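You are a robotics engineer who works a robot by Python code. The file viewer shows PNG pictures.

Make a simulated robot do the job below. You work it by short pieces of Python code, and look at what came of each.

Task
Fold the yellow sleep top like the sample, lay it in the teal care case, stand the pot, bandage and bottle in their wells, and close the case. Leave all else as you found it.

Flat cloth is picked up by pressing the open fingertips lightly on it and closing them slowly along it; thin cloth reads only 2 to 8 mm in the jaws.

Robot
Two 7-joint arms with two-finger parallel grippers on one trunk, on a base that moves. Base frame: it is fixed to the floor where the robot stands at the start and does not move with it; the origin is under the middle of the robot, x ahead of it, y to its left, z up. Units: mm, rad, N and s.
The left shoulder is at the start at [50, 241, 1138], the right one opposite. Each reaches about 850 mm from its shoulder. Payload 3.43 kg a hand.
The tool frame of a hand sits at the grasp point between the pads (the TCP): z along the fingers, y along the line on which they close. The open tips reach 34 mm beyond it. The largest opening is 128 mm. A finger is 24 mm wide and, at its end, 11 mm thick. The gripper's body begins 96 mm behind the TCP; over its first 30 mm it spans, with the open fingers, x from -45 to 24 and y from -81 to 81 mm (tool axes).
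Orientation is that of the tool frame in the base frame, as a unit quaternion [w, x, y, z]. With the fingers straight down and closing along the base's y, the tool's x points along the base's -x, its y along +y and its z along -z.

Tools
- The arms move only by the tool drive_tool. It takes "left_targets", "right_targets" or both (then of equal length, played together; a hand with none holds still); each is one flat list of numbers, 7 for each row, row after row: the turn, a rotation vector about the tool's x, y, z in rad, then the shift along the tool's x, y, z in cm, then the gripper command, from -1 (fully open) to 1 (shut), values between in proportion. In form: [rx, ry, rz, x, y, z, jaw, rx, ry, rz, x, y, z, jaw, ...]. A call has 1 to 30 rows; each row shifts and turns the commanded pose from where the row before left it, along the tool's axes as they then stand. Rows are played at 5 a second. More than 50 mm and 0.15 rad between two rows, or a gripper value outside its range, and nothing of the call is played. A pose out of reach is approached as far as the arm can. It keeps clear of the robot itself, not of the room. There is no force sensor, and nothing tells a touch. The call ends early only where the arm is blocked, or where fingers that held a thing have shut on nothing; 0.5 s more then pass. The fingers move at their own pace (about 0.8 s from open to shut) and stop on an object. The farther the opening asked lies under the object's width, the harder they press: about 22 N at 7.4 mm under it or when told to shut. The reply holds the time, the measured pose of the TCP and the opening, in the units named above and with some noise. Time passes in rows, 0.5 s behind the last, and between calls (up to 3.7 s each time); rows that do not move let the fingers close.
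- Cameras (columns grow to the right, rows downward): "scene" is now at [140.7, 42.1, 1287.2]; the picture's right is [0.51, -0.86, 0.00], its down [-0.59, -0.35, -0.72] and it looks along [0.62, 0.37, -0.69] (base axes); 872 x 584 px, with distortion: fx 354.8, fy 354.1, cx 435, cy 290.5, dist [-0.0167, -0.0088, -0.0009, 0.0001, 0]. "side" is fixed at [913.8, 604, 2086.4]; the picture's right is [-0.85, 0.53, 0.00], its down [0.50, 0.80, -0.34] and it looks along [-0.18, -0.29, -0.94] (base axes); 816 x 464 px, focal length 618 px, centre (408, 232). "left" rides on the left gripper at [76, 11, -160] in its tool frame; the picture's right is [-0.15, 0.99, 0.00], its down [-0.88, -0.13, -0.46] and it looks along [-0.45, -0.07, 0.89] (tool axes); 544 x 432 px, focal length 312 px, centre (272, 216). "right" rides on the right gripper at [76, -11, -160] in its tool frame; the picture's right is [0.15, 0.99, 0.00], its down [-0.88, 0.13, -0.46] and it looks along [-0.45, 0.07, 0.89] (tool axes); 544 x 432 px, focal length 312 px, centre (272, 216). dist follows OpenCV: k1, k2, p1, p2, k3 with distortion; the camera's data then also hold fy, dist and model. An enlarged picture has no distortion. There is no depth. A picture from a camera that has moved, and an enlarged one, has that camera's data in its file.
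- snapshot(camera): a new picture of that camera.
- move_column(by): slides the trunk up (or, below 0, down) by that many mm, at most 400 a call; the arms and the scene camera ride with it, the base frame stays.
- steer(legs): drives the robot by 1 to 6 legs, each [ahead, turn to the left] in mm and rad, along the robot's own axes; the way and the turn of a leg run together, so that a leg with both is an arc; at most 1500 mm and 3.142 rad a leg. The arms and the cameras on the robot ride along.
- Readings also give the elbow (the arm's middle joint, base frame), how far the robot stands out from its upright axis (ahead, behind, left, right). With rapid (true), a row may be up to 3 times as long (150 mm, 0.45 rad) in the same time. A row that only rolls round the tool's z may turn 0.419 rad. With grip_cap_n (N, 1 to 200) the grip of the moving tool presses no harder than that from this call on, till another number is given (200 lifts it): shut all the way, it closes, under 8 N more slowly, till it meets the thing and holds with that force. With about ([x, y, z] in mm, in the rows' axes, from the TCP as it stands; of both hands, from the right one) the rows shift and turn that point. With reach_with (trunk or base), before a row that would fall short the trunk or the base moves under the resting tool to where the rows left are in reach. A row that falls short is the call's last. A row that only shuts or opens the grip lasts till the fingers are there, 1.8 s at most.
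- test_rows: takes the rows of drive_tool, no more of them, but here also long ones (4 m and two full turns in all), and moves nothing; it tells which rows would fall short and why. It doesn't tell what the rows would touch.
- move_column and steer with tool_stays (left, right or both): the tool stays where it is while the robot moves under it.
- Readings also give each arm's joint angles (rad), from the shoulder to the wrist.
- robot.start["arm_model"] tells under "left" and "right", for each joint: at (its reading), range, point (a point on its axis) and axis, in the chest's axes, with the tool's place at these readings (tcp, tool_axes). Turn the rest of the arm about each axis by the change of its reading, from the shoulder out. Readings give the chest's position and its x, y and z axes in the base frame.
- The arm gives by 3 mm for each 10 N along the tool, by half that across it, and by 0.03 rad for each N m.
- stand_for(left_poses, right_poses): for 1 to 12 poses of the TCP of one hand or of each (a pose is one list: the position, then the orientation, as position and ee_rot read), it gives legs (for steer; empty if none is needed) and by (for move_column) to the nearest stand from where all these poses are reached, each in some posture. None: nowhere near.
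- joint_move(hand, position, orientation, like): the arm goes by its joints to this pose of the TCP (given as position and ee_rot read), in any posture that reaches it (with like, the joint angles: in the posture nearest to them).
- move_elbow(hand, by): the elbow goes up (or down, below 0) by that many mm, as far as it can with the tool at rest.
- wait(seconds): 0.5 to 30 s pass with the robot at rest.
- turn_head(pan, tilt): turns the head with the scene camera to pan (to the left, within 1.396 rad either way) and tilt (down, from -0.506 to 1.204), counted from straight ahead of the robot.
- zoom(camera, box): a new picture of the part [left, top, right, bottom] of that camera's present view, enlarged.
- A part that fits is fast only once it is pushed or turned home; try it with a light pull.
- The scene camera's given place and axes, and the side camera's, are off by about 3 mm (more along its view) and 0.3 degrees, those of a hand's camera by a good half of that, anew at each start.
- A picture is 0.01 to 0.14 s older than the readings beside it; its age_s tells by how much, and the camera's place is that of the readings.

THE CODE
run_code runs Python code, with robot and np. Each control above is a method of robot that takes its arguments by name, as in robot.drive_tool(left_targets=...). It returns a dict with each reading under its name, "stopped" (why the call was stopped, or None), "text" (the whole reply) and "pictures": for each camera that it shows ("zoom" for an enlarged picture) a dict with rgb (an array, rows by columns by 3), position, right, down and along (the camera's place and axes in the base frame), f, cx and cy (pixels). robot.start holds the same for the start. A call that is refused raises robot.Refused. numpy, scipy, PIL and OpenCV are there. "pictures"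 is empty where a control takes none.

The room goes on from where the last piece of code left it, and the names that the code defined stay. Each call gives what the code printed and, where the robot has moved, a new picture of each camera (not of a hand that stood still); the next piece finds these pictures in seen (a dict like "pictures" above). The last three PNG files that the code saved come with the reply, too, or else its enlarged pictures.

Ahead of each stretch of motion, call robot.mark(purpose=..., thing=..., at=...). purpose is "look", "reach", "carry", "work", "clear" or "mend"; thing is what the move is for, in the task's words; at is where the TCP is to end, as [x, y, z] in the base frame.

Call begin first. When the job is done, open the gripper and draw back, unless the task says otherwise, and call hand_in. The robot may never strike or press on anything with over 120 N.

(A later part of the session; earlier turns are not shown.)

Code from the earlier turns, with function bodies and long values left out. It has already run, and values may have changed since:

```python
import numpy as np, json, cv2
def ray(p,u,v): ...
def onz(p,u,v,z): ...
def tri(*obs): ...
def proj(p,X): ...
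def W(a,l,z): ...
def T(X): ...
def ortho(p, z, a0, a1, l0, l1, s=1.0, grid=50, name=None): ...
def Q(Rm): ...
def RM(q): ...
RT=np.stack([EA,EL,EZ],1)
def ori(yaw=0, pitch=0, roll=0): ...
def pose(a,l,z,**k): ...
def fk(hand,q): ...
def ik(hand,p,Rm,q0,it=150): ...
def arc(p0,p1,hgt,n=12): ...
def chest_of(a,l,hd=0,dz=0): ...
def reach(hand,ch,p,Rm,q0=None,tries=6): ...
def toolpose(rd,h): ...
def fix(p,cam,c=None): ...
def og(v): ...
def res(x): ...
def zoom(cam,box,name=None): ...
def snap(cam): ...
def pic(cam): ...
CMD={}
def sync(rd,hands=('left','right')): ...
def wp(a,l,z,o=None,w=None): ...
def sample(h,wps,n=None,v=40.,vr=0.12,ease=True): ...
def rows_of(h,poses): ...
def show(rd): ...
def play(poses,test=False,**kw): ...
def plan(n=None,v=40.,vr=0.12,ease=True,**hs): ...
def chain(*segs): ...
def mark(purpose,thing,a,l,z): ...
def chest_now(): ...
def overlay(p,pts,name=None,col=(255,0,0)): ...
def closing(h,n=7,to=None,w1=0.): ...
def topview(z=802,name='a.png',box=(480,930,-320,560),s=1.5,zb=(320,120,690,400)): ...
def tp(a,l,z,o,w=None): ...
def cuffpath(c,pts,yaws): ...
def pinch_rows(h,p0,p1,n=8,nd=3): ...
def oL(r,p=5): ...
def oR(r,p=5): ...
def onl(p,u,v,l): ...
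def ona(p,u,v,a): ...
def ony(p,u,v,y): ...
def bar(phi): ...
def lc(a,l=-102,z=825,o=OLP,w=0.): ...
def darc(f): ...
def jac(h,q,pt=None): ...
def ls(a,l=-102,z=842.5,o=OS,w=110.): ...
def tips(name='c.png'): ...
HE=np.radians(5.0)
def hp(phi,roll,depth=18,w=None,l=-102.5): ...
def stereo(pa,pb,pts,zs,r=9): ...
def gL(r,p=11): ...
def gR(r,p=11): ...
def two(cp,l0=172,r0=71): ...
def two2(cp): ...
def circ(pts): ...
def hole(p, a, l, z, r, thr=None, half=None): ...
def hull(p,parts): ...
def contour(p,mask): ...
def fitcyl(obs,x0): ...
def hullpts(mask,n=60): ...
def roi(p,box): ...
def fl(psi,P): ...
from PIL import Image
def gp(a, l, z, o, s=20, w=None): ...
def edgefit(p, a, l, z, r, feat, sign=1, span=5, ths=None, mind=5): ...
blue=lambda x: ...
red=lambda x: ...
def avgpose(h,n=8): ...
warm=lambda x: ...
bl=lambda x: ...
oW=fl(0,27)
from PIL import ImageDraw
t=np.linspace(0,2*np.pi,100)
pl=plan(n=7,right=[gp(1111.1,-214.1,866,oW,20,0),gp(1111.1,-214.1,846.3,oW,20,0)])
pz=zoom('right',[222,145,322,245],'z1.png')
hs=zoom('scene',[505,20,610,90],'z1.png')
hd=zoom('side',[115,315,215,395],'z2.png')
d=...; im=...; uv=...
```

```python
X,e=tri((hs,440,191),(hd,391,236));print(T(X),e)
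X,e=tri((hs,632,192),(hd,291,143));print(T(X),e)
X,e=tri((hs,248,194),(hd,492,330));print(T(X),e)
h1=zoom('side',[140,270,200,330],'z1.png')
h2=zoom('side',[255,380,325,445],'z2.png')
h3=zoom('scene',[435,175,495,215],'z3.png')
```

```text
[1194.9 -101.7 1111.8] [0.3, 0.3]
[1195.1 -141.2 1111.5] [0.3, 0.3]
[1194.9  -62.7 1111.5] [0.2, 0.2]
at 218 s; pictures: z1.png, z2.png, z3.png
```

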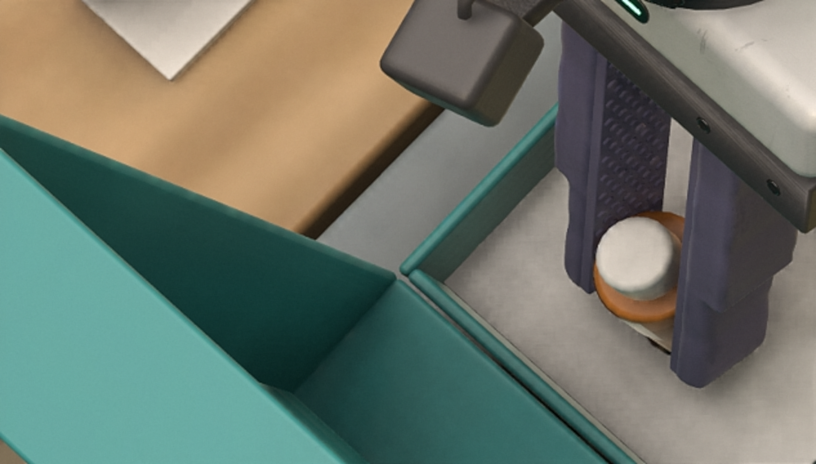

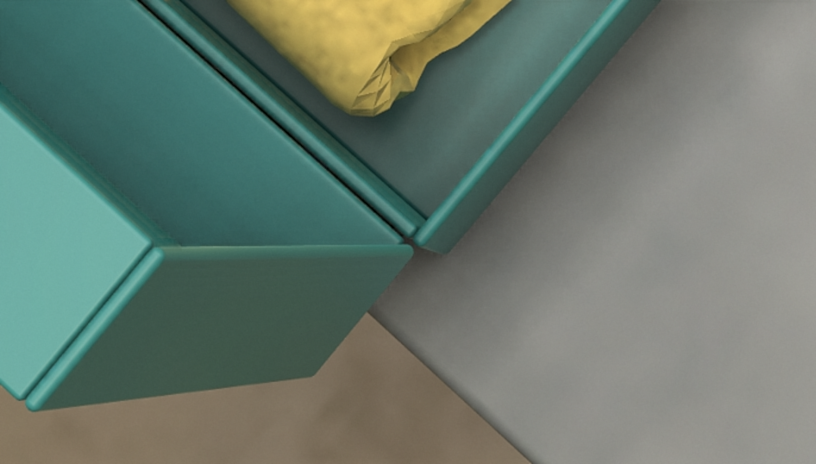

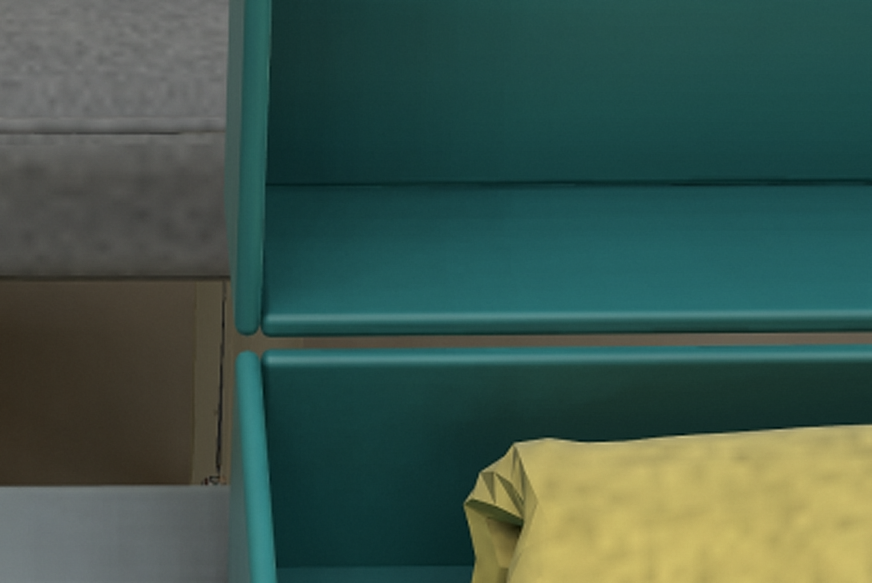

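```python
print(T(onz(h1,400,274,841.5)),T(onz(h2,412,243,841.5)))
X,e=tri((h2,412,243),(h3,245,343));print(T(X),e)
HA=1153.5;HZ=841.5
HR=float(np.hypot(1195-HA,1111.7-HZ));ph0=np.degrees(np.arctan2(1111.7-HZ,HA-1195)-HE);print(HR,ph0,bar(0))
def lb(phi): return -101.7-3.3*(1195-bar(phi)[0])/315
def rl(phi): return float(np.interp(phi,[0,30,60,ph0],[40,40,46,58]))
def hq(phi,w,depth=17): return hp(phi,rl(phi),depth,w,lb(phi))
oH=ori(yaw=-90,roll=rl(ph0))
toH=[gp(1106,-214.5,895,oW,20,41),wp(1075,-195,965,ori(yaw=-150,pitch=-26,roll=16),38),wp(1090,-130,1095,ori(yaw=-105,pitch=-10,roll=46),28),hq(ph0,22,62)]
pl=plan(v=42,right=toH)
for p,o,w in pl['right']:
    M=RT.T@o; print(T(p),T(p+34*o[:,2]),T(p+o@np.array([76,-11,-160.])),M[:,2].round(2),round(w))
play(pl,test=True)
pl2=plan(v=42,right=toH+[hq(ph0,22)]+[hq(f,14) for f in np.linspace(ph0,0,12)[1:]])
play(pl2,test=True)
```

```text
[1154.4 -272.   841.5] [1151.5   65.9  841.5]
[1151.6   65.8  839.9] [0.1, 0.1]
273.36841441541856 93.73182078950903 (np.float64(881.1718349336129), np.float64(865.3256272021255))
[1099.9 -214.7  888. ] [1115.4 -214.7  857.7] [1095.  -203.7 1065.1] [ 0.5 -0.  -0.9] 17
[1097.3 -214.6  910.8] [1112.7 -214.6  880.5] [1092.4 -203.6 1087.8] [ 0.5 -0.  -0.9] 38
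[1093.6 -213.   924.4] [1109.3 -213.2  894.3] [1086.5 -195.7 1100.9] [ 0.5 -0.  -0.9] 41
[1088.3 -209.6  935.4] [1104.3 -210.1  905.4] [1078.  -184.6 1110.8] [ 0.5 -0.  -0.9] 40
[1082.3 -204.9  944.6] [1098.6 -205.6  914.8] [1067.8 -171.8 1118.4] [ 0.5 -0.  -0.9] 39
[1077.2 -199.6  953.8] [1093.9 -200.4  924.2] [1057.5 -158.5 1125.3] [ 0.5 -0.  -0.9] 39
[1075.  -194.7  965.9] [1092.1 -195.7  936.5] [1049.  -145.7 1134.4] [ 0.5 -0.  -0.9] 38
[1075.1 -189.3  981.5] [1093.3 -191.   952.8] [1039.5 -130.8 1145.2] [ 0.5 -0.1 -0.8] 37
[1076.1 -182.1  999. ] [1095.4 -184.2  971. ] [1030.  -115.2 1156.8] [ 0.6 -0.1 -0.8] 35
[1077.8 -173.4 1017.7] [1098.1 -176.   990.6] [1020.7  -99.5 1168.6] [ 0.6 -0.1 -0.8] 34
[1080.  -163.8 1036.9] [1101.5 -166.5 1010.6] [1011.7  -84.3 1180.1] [ 0.6 -0.1 -0.8] 32
[1082.7 -153.6 1055.7] [1105.2 -156.4 1030.4] [1003.3  -70.1 1190.7] [ 0.7 -0.1 -0.8] 31
[1085.7 -143.3 1073.5] [1109.2 -146.  1049.1] [ 995.5  -57.5 1200. ] [ 0.7 -0.1 -0.7] 30
[1088.9 -133.4 1089.6] [1113.2 -135.9 1066.1] [ 988.5  -46.7 1207.6] [ 0.7 -0.1 -0.7] 28
[1093.8 -124.5 1103.8] [1119.3 -126.6 1081.4] [ 982.9  -38.4 1212.4] [ 0.8 -0.1 -0.7] 27
[1104.8 -117.3 1116.4] [1131.4 -119.  1095.3] [ 983.9  -33.  1215.4] [ 0.8 -0.1 -0.6] 25
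[1118.3 -111.3 1127.5] [1145.9 -112.4 1107.5] [ 989.1  -29.5 1217.5] [ 0.8 -0.  -0.6] 24
[1131.5 -106.1 1136.9] [1159.7 -106.7 1118. ] [ 995.3  -27.3 1219. ] [ 0.8 -0.  -0.6] 23
[1142.4 -101.7 1144.6] [1171.3 -101.7 1126.5] [1000.9  -25.7 1220. ] [ 0.8  0.  -0.5] 22
TEST 19 every row is in reach
TEST 34 every row is in reach
at 218 s; pictures: scene, side
```

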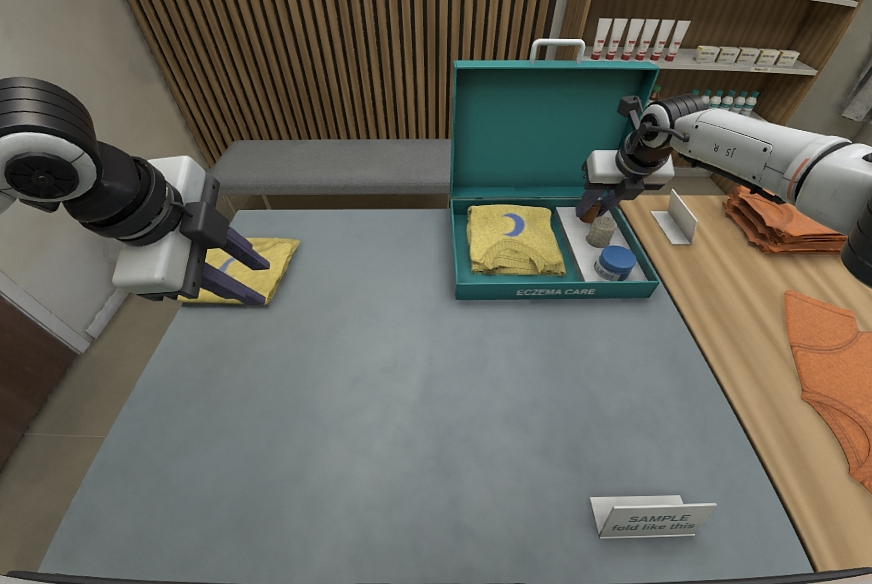

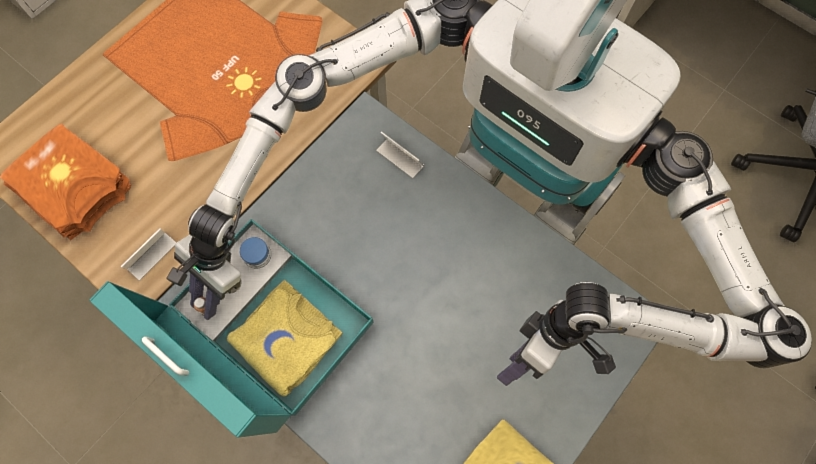

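```python
mark('clear','bottle',1097,-214.5,912)
p0=CMD['right'][0].copy()
rd=play({'right':[(p0,oW,41.)]*3})
if not rd['stopped'] and rd['right_opening']>38:
    toH[-1]=hq(ph0,20,62)
    pl=plan(n=17,right=toH)
    print(T(pl['right'][0][0]),T(pl['right'][1][0]))
    mark('reach','case lid handle',1142.4,-101.7,1144.6)
    rd=play(pl)
    pz=zoom('right',[190,110,370,290],'z1.png')
    pzs=zoom('scene',[440,180,680,320],'z2.png')
    pzd=zoom('side',[140,200,400,440],'z3.png')
```

```text
left [820.  340.  959.2] err [ 0.   0.  -0.8] rot 0.003 open 38.3 q [1.49, 1.11, -1.33, 2.18, 1.34, -1.46, -0.49] elb [ 571.5  609.4 1130. ]
right [1102.3 -215.   863.2] err [ 0.2 -0.9 -0.9] rot 0.003 open 41.1 q [1.54, 0.46, -1.81, 0.69, -1.51, 0.93, 0.27] elb [ 702.4 -261.  1125. ]
t 219.1 chest [ 366.1   99.6 1138. ]
[1099.8 -214.7  889.8] [1096.9 -214.5  913.1]
left [820.  340.  959.2] err [ 0.   0.  -0.8] rot 0.003 open 38.3 q [1.49, 1.11, -1.33, 2.18, 1.34, -1.46, -0.49] elb [ 571.5  609.4 1130. ]
right [1143.  -102.6 1143.6] err [ 0.6 -0.9 -1. ] rot 0.002 open 21.1 q [1.97, 0.44, -1.88, 1.08, -1.89, 0.83, -0.71] elb [ 684.4 -254.9 1245. ]
t 223.0 chest [ 366.1   99.6 1138.3]
at 223 s; pictures: scene, right, side, z1.png, z2.png, z3.png
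```

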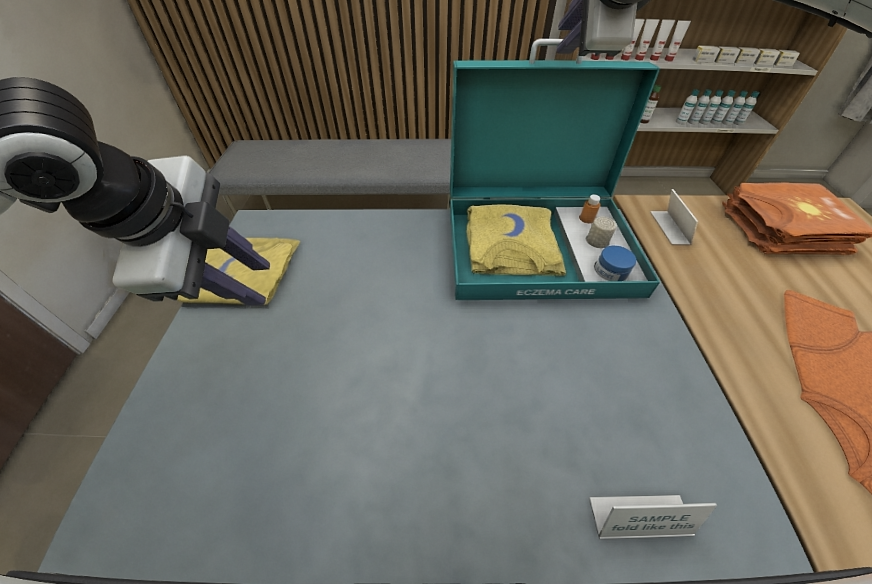

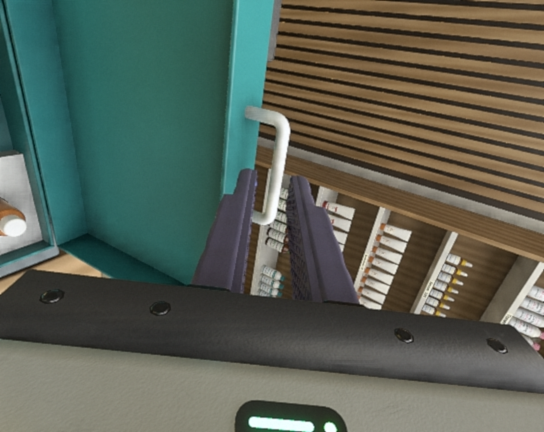

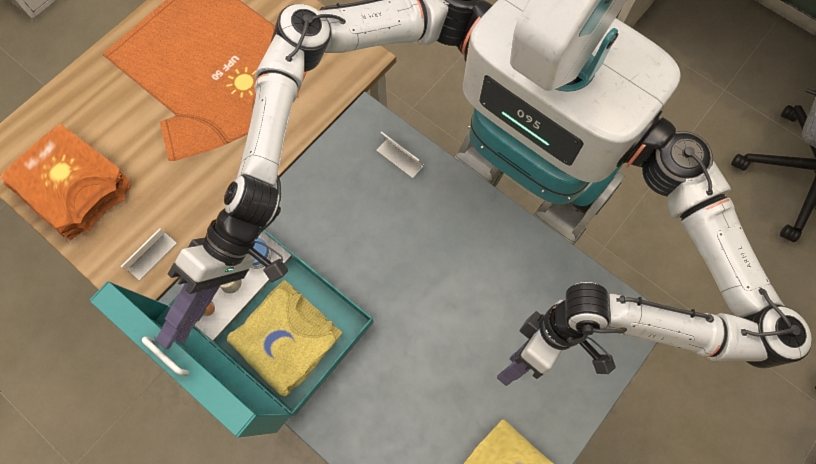

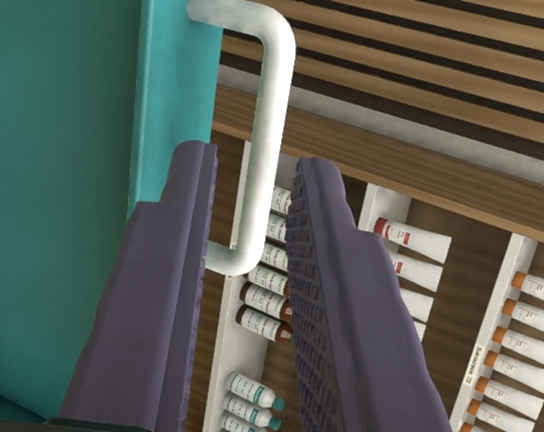

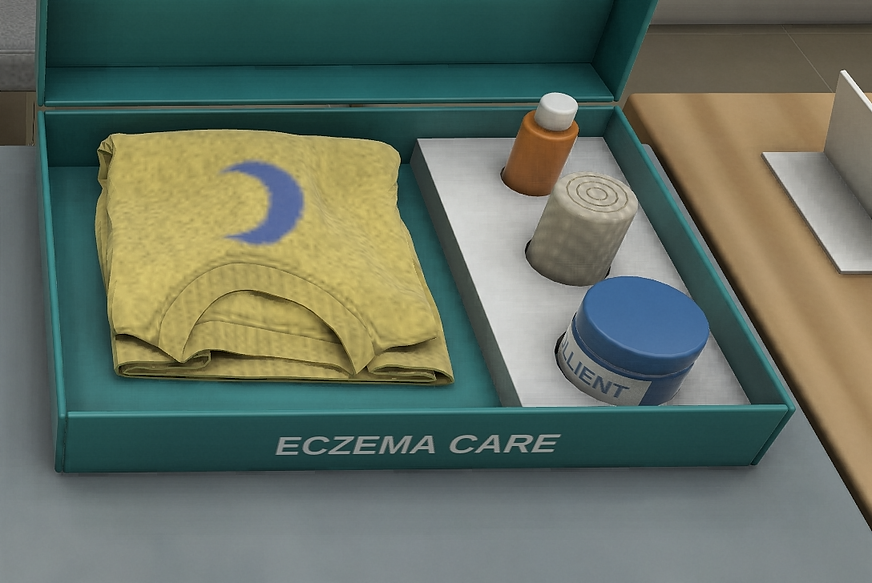

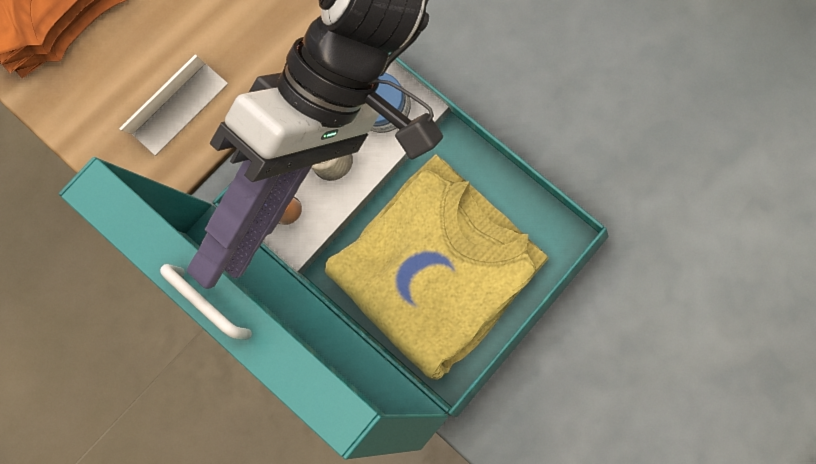

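```python
tpos,tR=toolpose(rd,'right')
for u,v in [(276,80),(266,145),(255,215)]:
    o,d=ray(pz,u,v);o=tR.T@(o-tpos);d=tR.T@d
    print(o+d*(61-o[2])/d[2])
uv=proj(pz,[W(1195,l,1111.7) for l in (-75,-101.7,-128)]);print(uv)
```

```text
[24.3  4.2 61. ]
[ 4.2  4.4 61. ]
[-19.4   4.5  61. ]
[[265.1  66.8]
 [251.9 153.2]
 [240.2 229.9]]
at 223 s; pictures: none, as the robot has not moved
```

```python
HA=1154.;HZ=842.7
HR=float(np.hypot(1196.6-HA,1114.2-HZ));ph0=np.degrees(np.arctan2(1114.2-HZ,HA-1196.6)-HE);print(HR,ph0,bar(0))
def lb(phi): return -101.0-3.3*(1196.6-bar(phi)[0])/315
mark('reach','case lid handle',*T(hq(ph0,20)[0]))
pl=chain(dict(n=5,right=[hq(ph0,20,45),hq(ph0,19,17)]))
pl['right'].append((pl['right'][-1][0],pl['right'][-1][1],0.))
rd=play(pl,grip_cap_n=9)
pz=zoom('right',[190,110,370,290],'z1.png')
```

```text
274.82177861297674 93.9173500727292 (np.float64(880.2240012256091), np.float64(866.6522962382465))
left [820.  340.2 959.2] err [-0.   0.2 -0.8] rot 0.003 open 38.3 q [1.49, 1.11, -1.33, 2.18, 1.34, -1.46, -0.49] elb [ 571.5  609.4 1130. ]
right [1182.2 -102.2 1122.8] err [-0.  -1.2 -0.4] rot 0.006 open 8.8 q [1.87, 0.31, -1.85, 0.8, -1.82, 0.76, -0.87] elb [ 705.4 -217.7 1221. ]
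t 225.4 chest [ 366.    99.6 1138.3]
at 225 s; pictures: scene, right, side, z1.png
```

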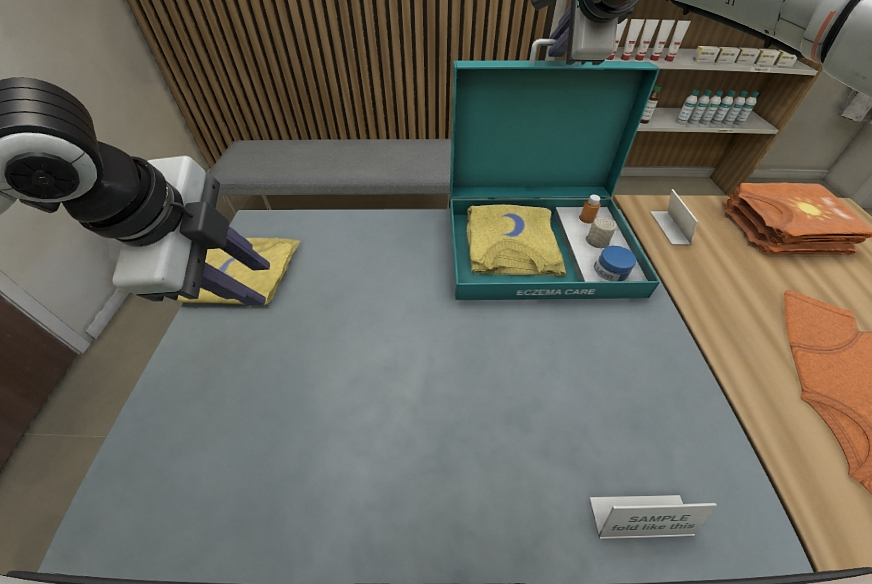

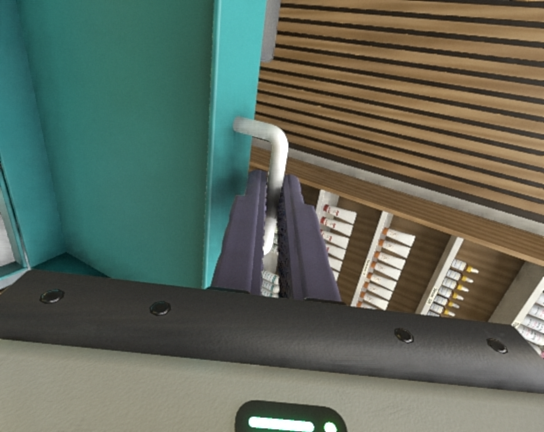

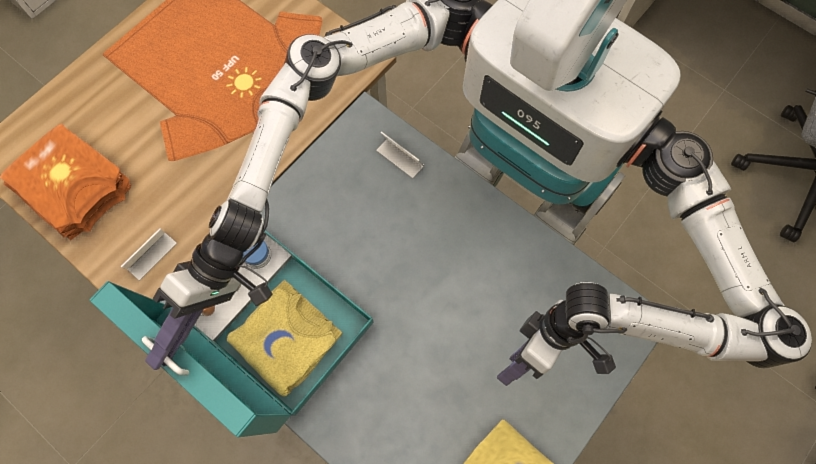

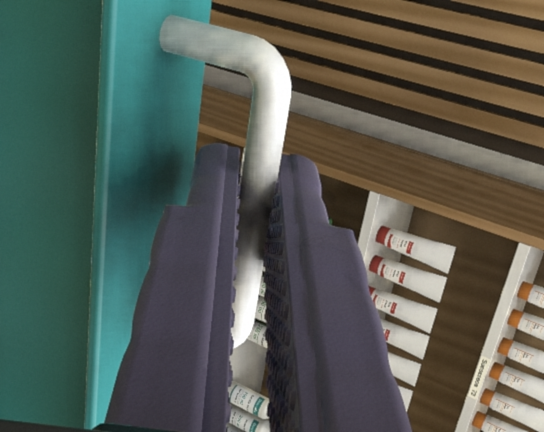

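```python
n=20
t=np.arange(1,n+1)/n;t=0.5*t+0.5*(t*t*(3-2*t))
phs=ph0+(1.5-ph0)*t
rows=[hq(f,0. if f>64 else 14.,17) for f in phs]
mark('work','case lid',*T(rows[-1][0]))
rd=play({'right':rows})
pz=zoom('right',[190,110,370,290],'z1.png')
pzs=zoom('scene',[430,170,690,330],'z2.png')
pzd=zoom('side',[140,200,400,440],'z3.png')
```

```text
left [820.1 340.1 959.3] err [ 0.1  0.1 -0.7] rot 0.003 open 38.3 q [1.49, 1.11, -1.33, 2.18, 1.34, -1.46, -0.49] elb [ 571.5  609.4 1129. ]
right [ 870.8 -104.8  886. ] err [ 0.8 -0.5 -0.8] rot 0.007 open 14.5 q [1.84, 0.86, -2.15, 2.2, -2.42, 1.1, 0.08] elb [ 626.2 -365.1 1185. ]
t 229.8 chest [ 366.1   99.7 1137.6]
at 230 s; pictures: scene, right, side, z1.png, z2.png, z3.png
```

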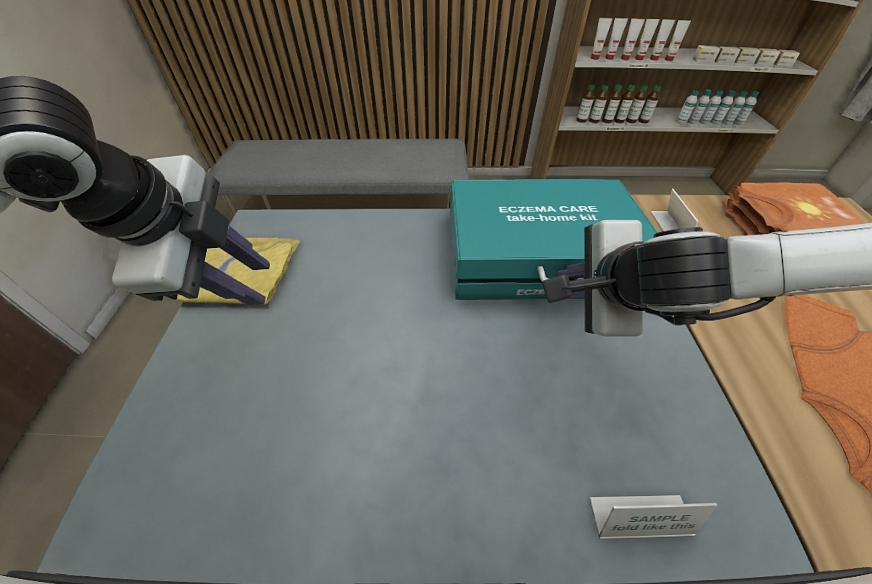

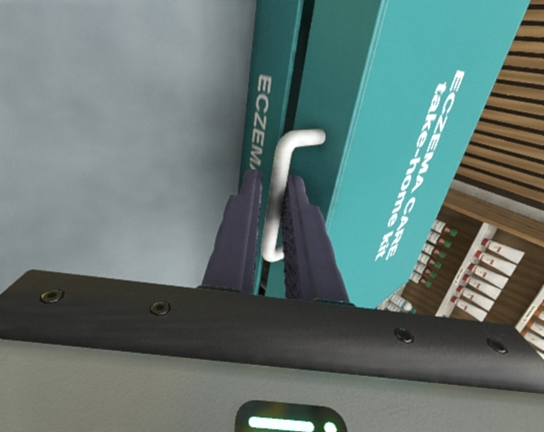

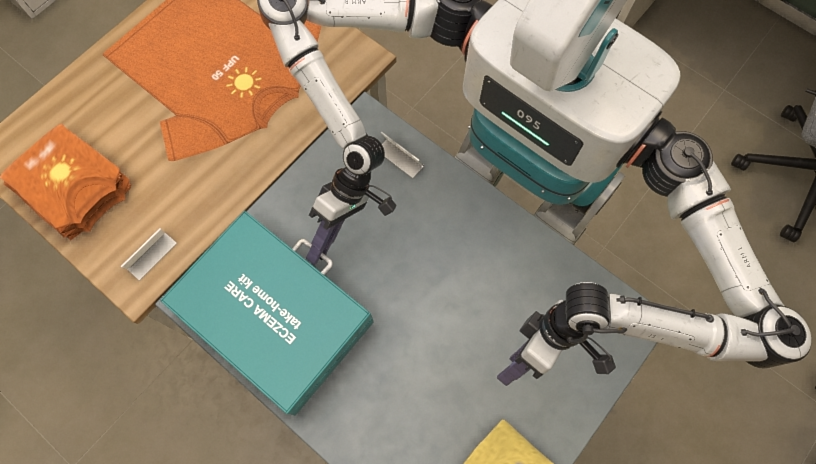

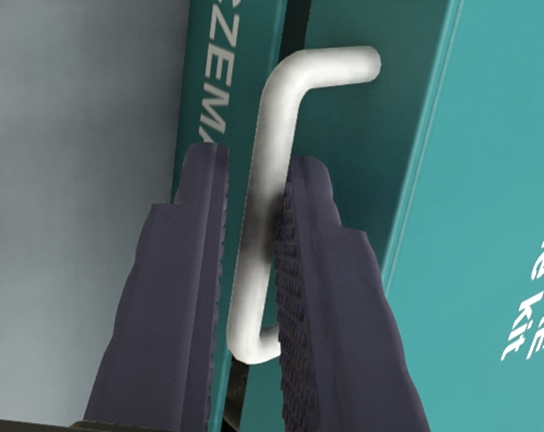

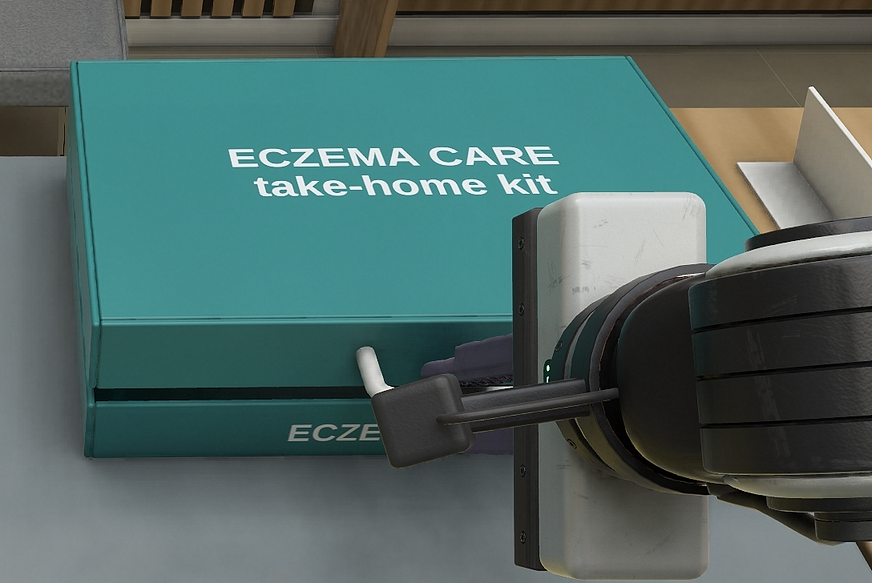

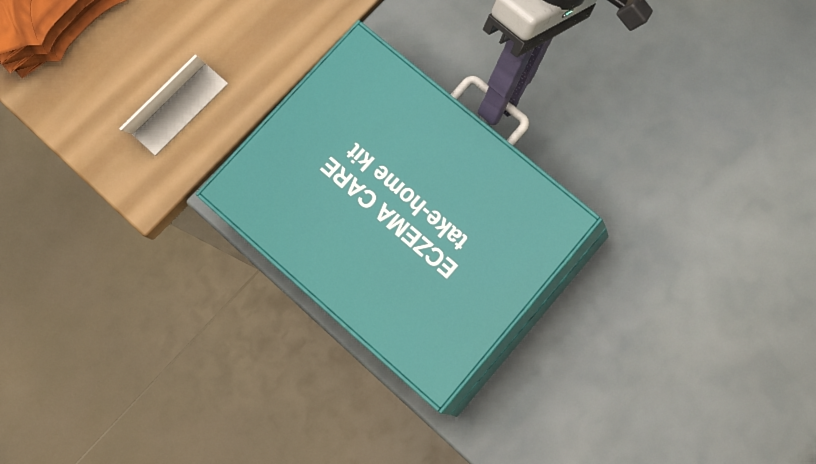

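```python
oPz=ori(yaw=-90,roll=14)
pl=chain(dict(n=9,right=[hq(1.5,14,50),tp(882,-104,915,ori(yaw=-90,roll=31),14),tp(925,-104,915,ori(yaw=-90,roll=17),0),tp(933,-104,898,oPz,0)]),
         dict(n=5,ease=False,right=[tp(933,-104,877.5,oPz,0)]))
for p,o,w in pl['right']: print(T(p+34*o[:,2]),round(w))
mark('work','case lid',*T(pl['right'][-1][0]))
rd=play(pl)
tpos,tR=toolpose(rd,'right');print('tip',T(tpos+34*tR[:,2]))
pzs=zoom('scene',[440,235,560,315],'z2.png')
pzd=zoom('side',[140,200,400,440],'z3.png')
```

```text
[ 878.8 -104.3  872.2] 14
[ 870.6 -104.3  886.2] 14
[ 872.9 -104.2  902.1] 14
[ 880.4 -104.   914.4] 14
[ 890.5 -103.9  915.5] 11
[ 904.5 -104.   915.6] 6
[ 917.9 -104.   915.3] 2
[ 927.2 -104.   913.1] 0
[ 933. -104.  898.] 0
[ 933.  -104.   893.9] 0
[ 933.  -104.   889.8] 0
[ 933.  -104.   885.7] 0
[ 933.  -104.   881.6] 0
[ 933.  -104.   877.5] 0
left [818.5 340.4 959.9] err [-1.5  0.4 -0.1] rot 0.005 open 38.3 q [1.49, 1.11, -1.33, 2.18, 1.34, -1.46, -0.49] elb [ 571.5  609.4 1129. ]
right [ 925.2 -103.6  919.6] err [0.4 0.4 9.1] rot 0.008 open 0.0 q [1.9, 0.65, -2.01, 1.6, -1.52, 1.18, -0.65] elb [ 663.  -315.3 1212. ]
t 232.9 chest [ 364.2  100.  1137.2]
tip [ 933.6 -103.5  886.7]
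at 233 s; pictures: scene, right, side, z2.png, z3.png
```

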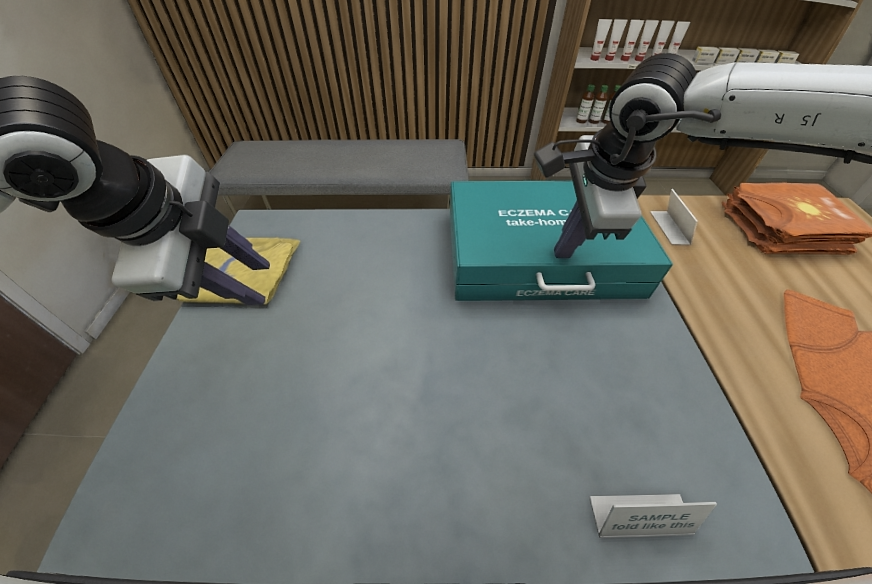

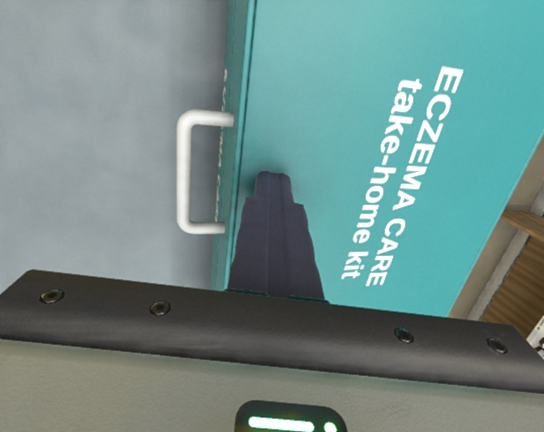

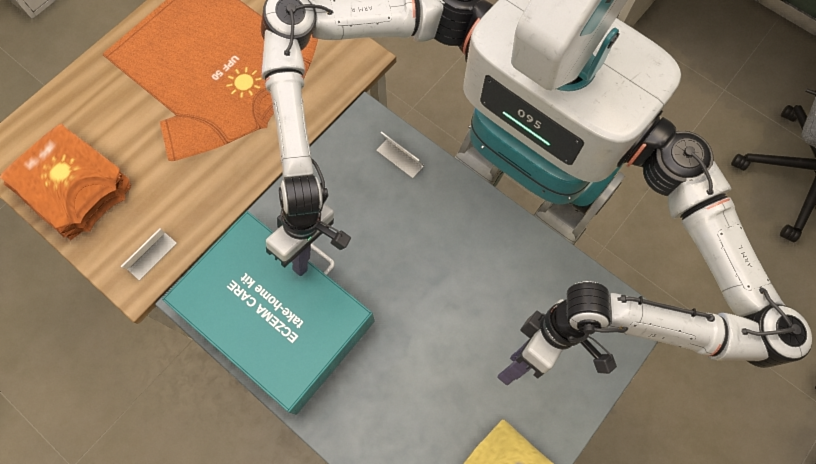

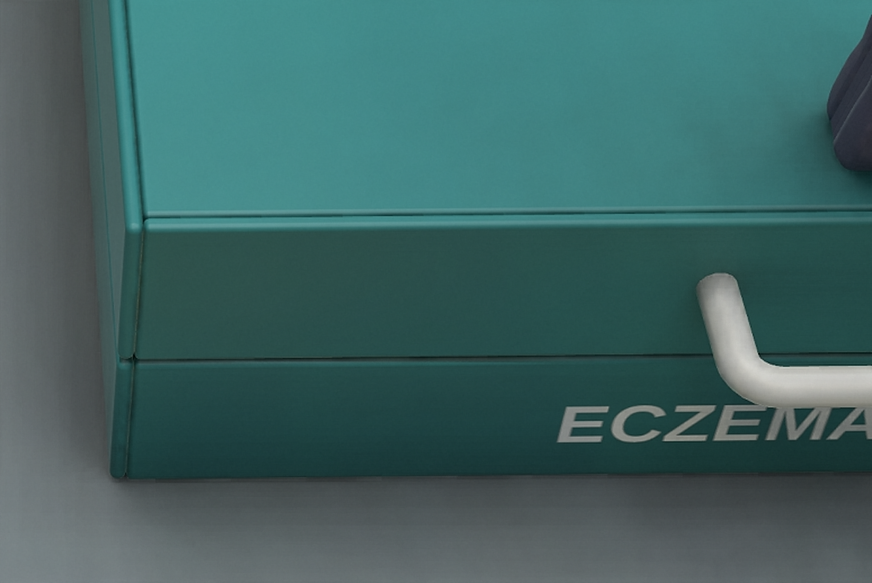

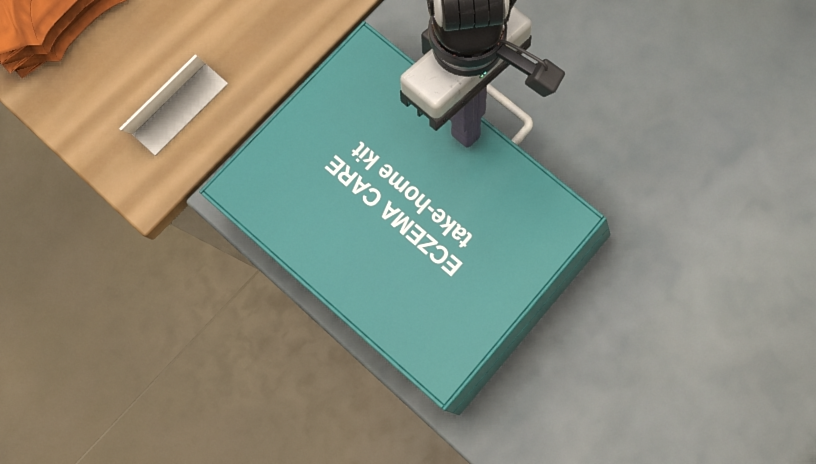

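```python
pz_pressed=pzs
pl=plan(n=7,right=[tp(931,-104,900,oPz,0),tp(895,-104,915,ori(yaw=-90,roll=27),12),hp(0,36,62,20,-104.3)])
for p,o,w in pl['right']: print(T(p+34*o[:,2]),round(w))
mark('clear','case lid',*T(pl['right'][-1][0]))
rd=play(pl)
pzs=zoom('scene',[440,235,560,315],'z2.png')
pz=zoom('right',[150,20,400,270],'z1.png')
```

```text
[ 931.9 -104.   895.6] 0
[ 928.4 -104.   904.6] 2
[ 916.7 -104.   910.7] 6
[ 900.6 -104.   914.3] 10
[ 886.5 -104.1  912.5] 14
[ 873.6 -104.2  900.9] 18
[ 863.8 -104.3  889.3] 20
left [820.  340.2 959.3] err [-0.   0.2 -0.7] rot 0.003 open 38.3 q [1.49, 1.11, -1.33, 2.18, 1.34, -1.46, -0.49] elb [ 571.5  609.4 1130. ]
right [ 844.2 -104.9  915.4] err [ 0.4 -0.6 -1.4] rot 0.008 open 21.1 q [1.98, 0.88, -2.16, 2.27, -2.22, 1.12, 0.02] elb [ 612.6 -371.1 1212. ]
t 235.6 chest [ 366.1   99.7 1137.8]
at 236 s; pictures: scene, right, side, z2.png, z1.png
```

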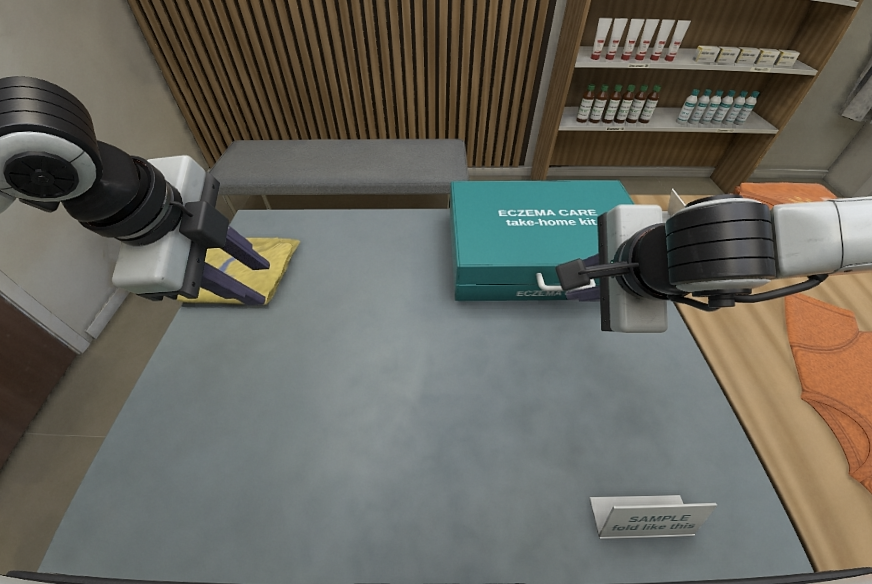

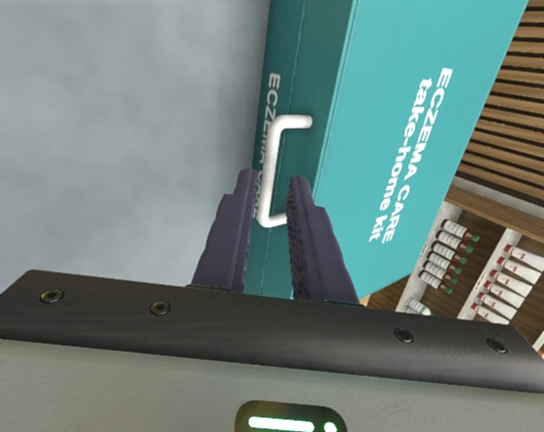

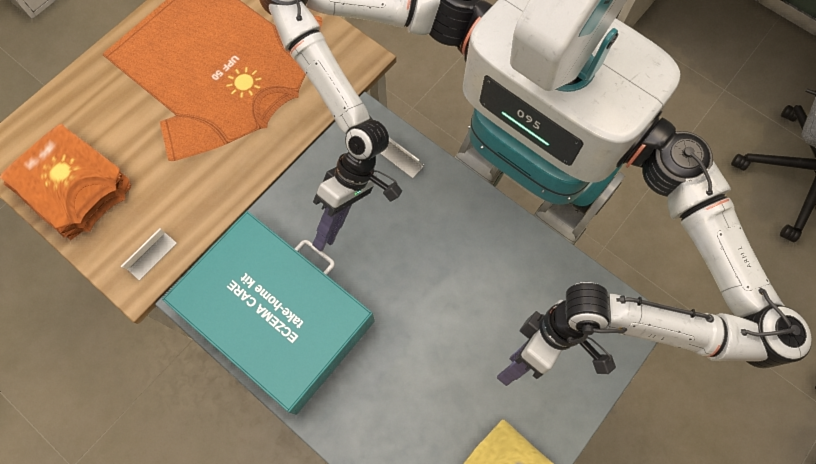

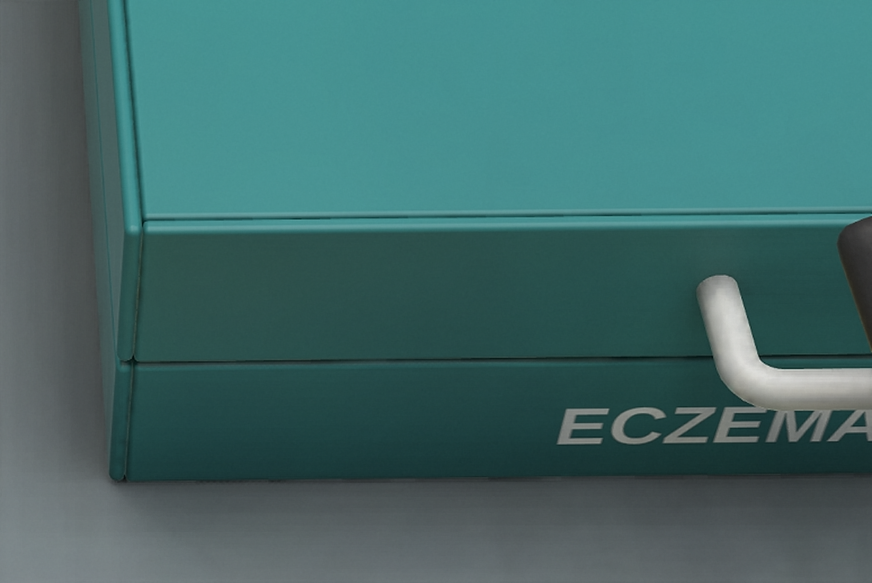

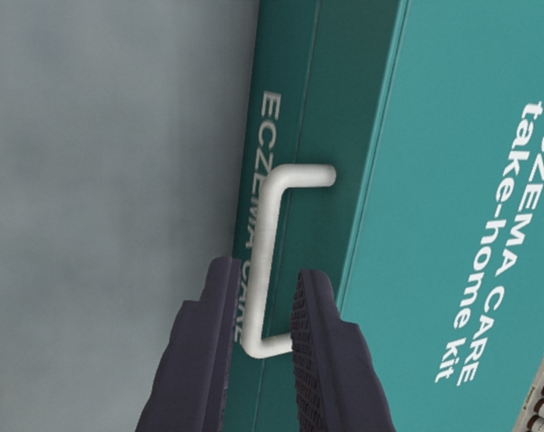

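```python
hs=zoom('scene',[520,255,610,315],'z2.png')
hd=zoom('side',[275,225,355,290],'z3.png')
tpos,tR=toolpose(rd,'right')
for u,v in [(269,205),(262,260),(254,320)]:
    o,d=ray(pz,u,v);o=tR.T@(o-tpos);d=tR.T@d
    X=o+d*(61-o[2])/d[2];print(X,T(tpos+tR@X))
a,z=bar(0)
for p,n in ((hs,'z2.png'),(hd,'z3.png')):
    im=Image.fromarray(p['rgb']);d=ImageDraw.Draw(im)
    uv=proj(p,[W(a,l,z-1) for l in (-65,-104.3,-144)])
    d.line([tuple(x) for x in uv],fill=(255,0,0))
    for x in uv: d.ellipse([x[0]-3,x[1]-3,x[0]+3,x[1]+3],outline=(255,0,0))
    im.save(n)
```

```text
[26.7 -2.4 61. ] [878.5 -78.2 864.9]
[ 3.2 -1.9 61. ] [ 878.9 -101.6  865.2]
[-25.1  -1.4  61. ] [ 879.1 -129.9  865.3]
at 236 s; pictures: z2.png, z3.png
```

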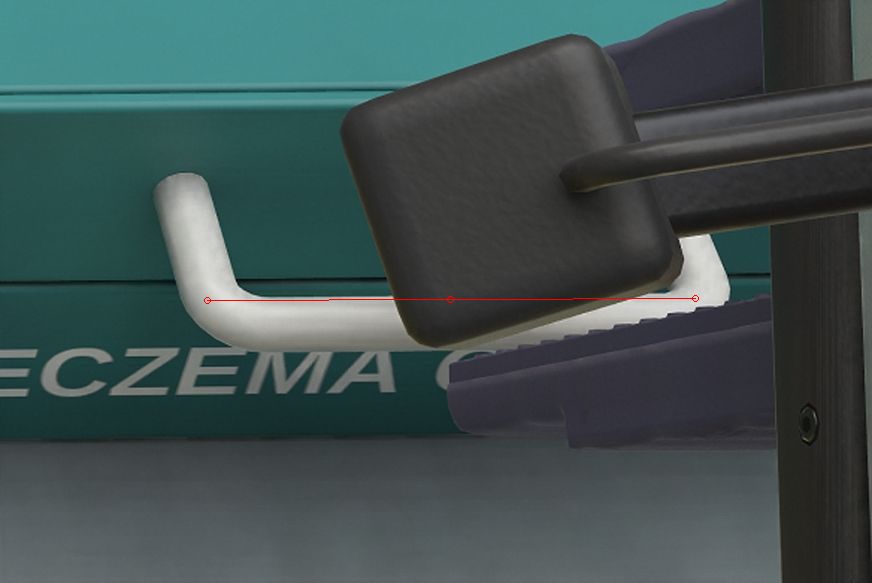

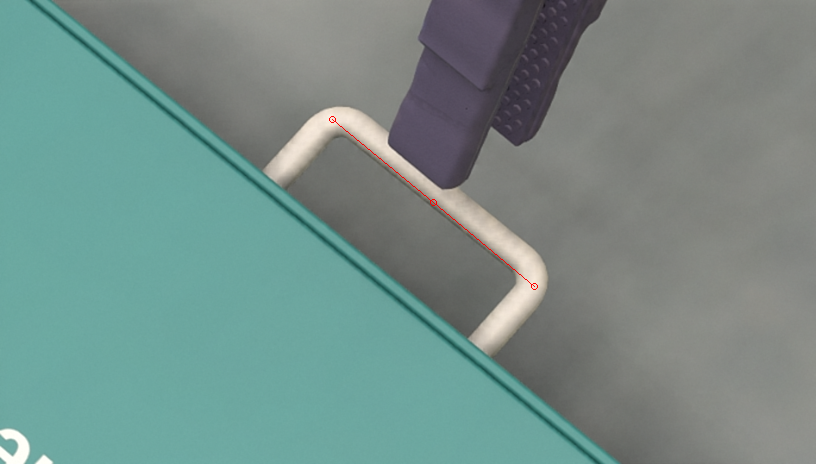

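```python
oK=ori(yaw=-90,roll=36)
def hk(depth,w,dz=0.): return gp(877.4+0.2*dz,-104.3,865.5+dz,oK,depth,w)
mark('work','case lid handle',*T(hk(18,0,4)[0]))
pl=chain(dict(n=4,right=[hk(42,19),hk(18,18)]))
pl['right']+=[hk(18,0.),hk(18,0.,2.2),hk(18,0.,4.5)]
rd=play(pl,grip_cap_n=9)
pzs=zoom('scene',[440,235,560,315],'z2.png')
pz=zoom('right',[150,20,400,270],'z1.png')
```

```text
left [820.1 340.1 959.2] err [ 0.1  0.1 -0.8] rot 0.003 open 38.3 q [1.49, 1.11, -1.33, 2.18, 1.34, -1.46, -0.49] elb [ 571.5  609.4 1130. ]
right [ 868.1 -104.4  881.1] err [ 0.4 -0.1 -3.5] rot 0.004 open 9.0 q [1.88, 0.84, -2.17, 2.16, -2.3, 1.06, 0.02] elb [ 628.7 -360.7 1194. ]
t 238.4 chest [ 366.3   99.6 1137.7]
at 238 s; pictures: scene, right, side, z2.png, z1.png
```

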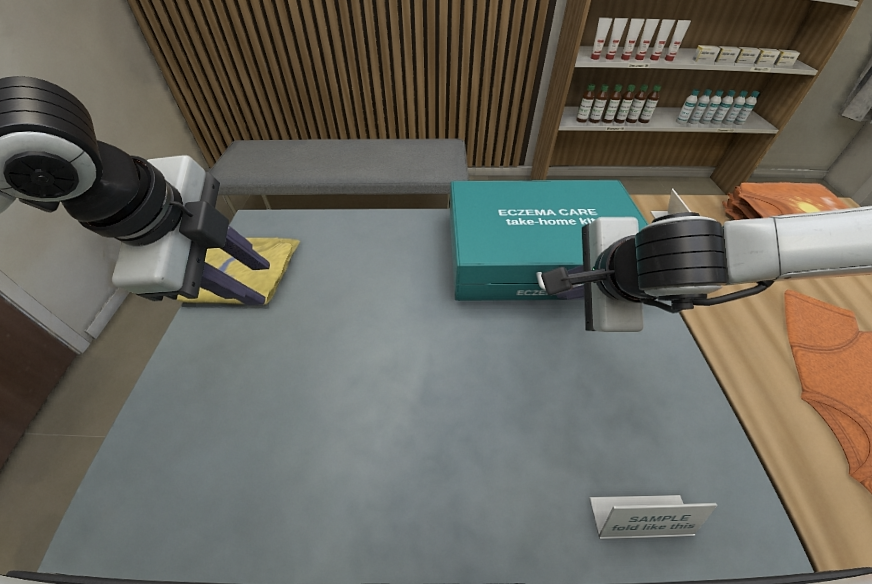

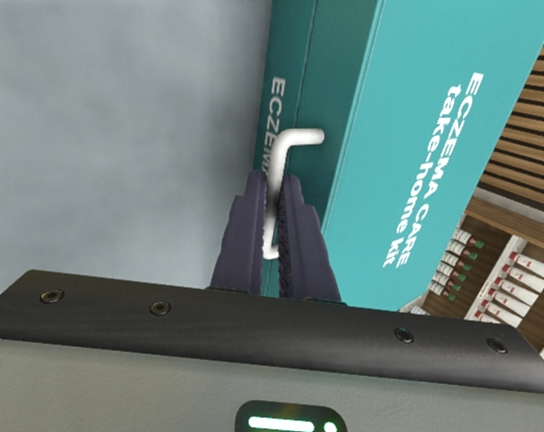

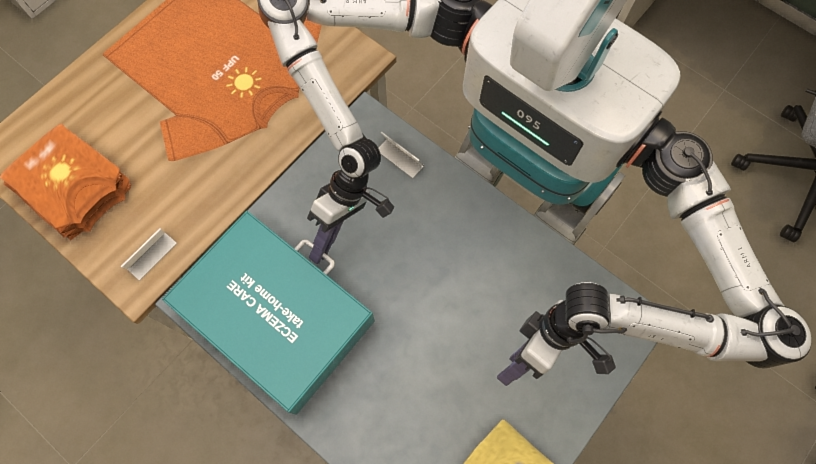

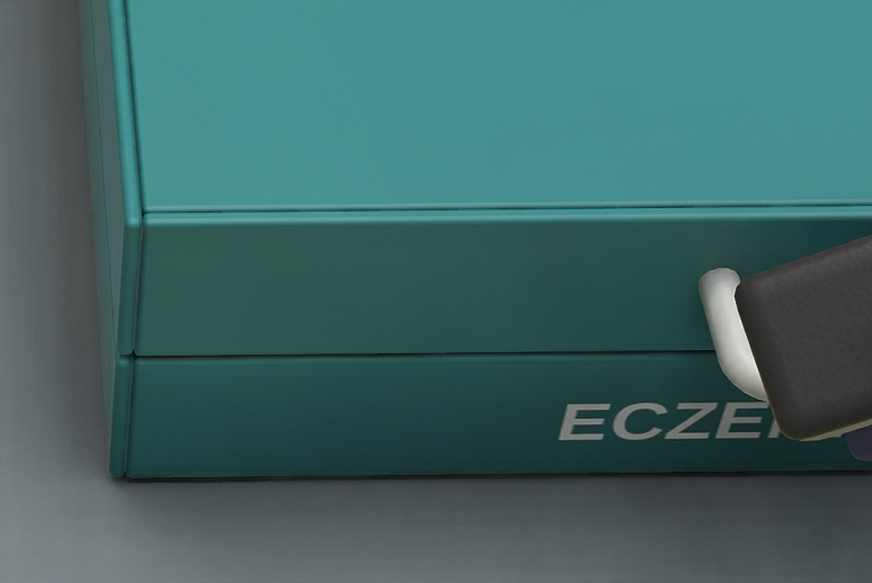

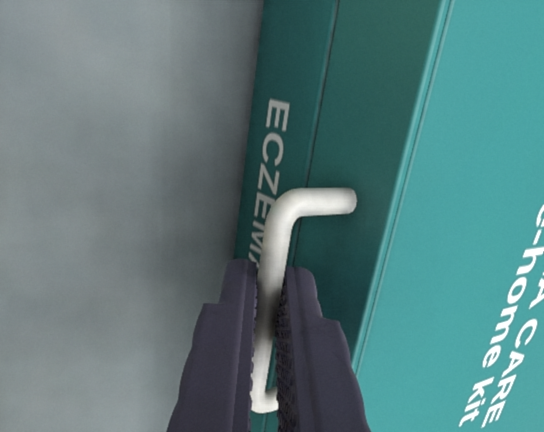

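```python
mark('clear','case',790,-190,985)
rows=[hk(18,0.,2.0),hk(18,0.,-0.3),hk(18,18.,-0.3),hk(18,18.,-0.3),hk(18,18.,-0.3)]
save=list(CMD['right']);CMD['right']=list(rows[-1])
pl=plan(n=8,right=[hk(55,18),wp(825,-125,945,ori(yaw=-90,roll=32),55),wp(790,-190,985,ori(yaw=-90,roll=24),100)])
CMD['right']=save
for p,o,w in pl['right']: print(T(p+34*o[:,2]),round(w))
R_=rows+pl['right']
L_=[(CMD['left'][0],CMD['left'][1],float(np.interp(i,[4,len(R_)-1],[38,100]))) for i in range(len(R_))]
rd=play({'right':R_,'left':L_})
pzs=zoom('scene',[430,165,700,325],'z2.png')
pzd=zoom('side',[140,190,400,440],'z3.png')
```

```text
[ 877.4 -102.7  864.3] 18
[ 866.2 -103.9  880.4] 18
[ 854.8 -111.3  899. ] 35
[ 842.7 -125.4  916.6] 55
[ 831.  -141.5  930.4] 69
[ 819.9 -159.1  941.7] 81
[ 810.6 -176.2  949.5] 92
[ 803.8 -190.   953.9] 100
left [819.9 340.1 959. ] err [-0.1  0.1 -1. ] rot 0.002 open 100.1 q [1.49, 1.11, -1.33, 2.18, 1.34, -1.46, -0.49] elb [ 571.5  609.4 1129. ]
right [ 790.3 -190.4  983.2] err [ 0.3 -0.4 -1.8] rot 0.008 open 100.1 q [2.26, 1.25, -2.09, 2.29, -1.68, 1.31, -0.54] elb [ 511.5 -429.9 1203. ]
t 241.6 chest [ 366.1   99.6 1137.8]
at 242 s; pictures: scene, right, left, side, z2.png, z3.png
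```

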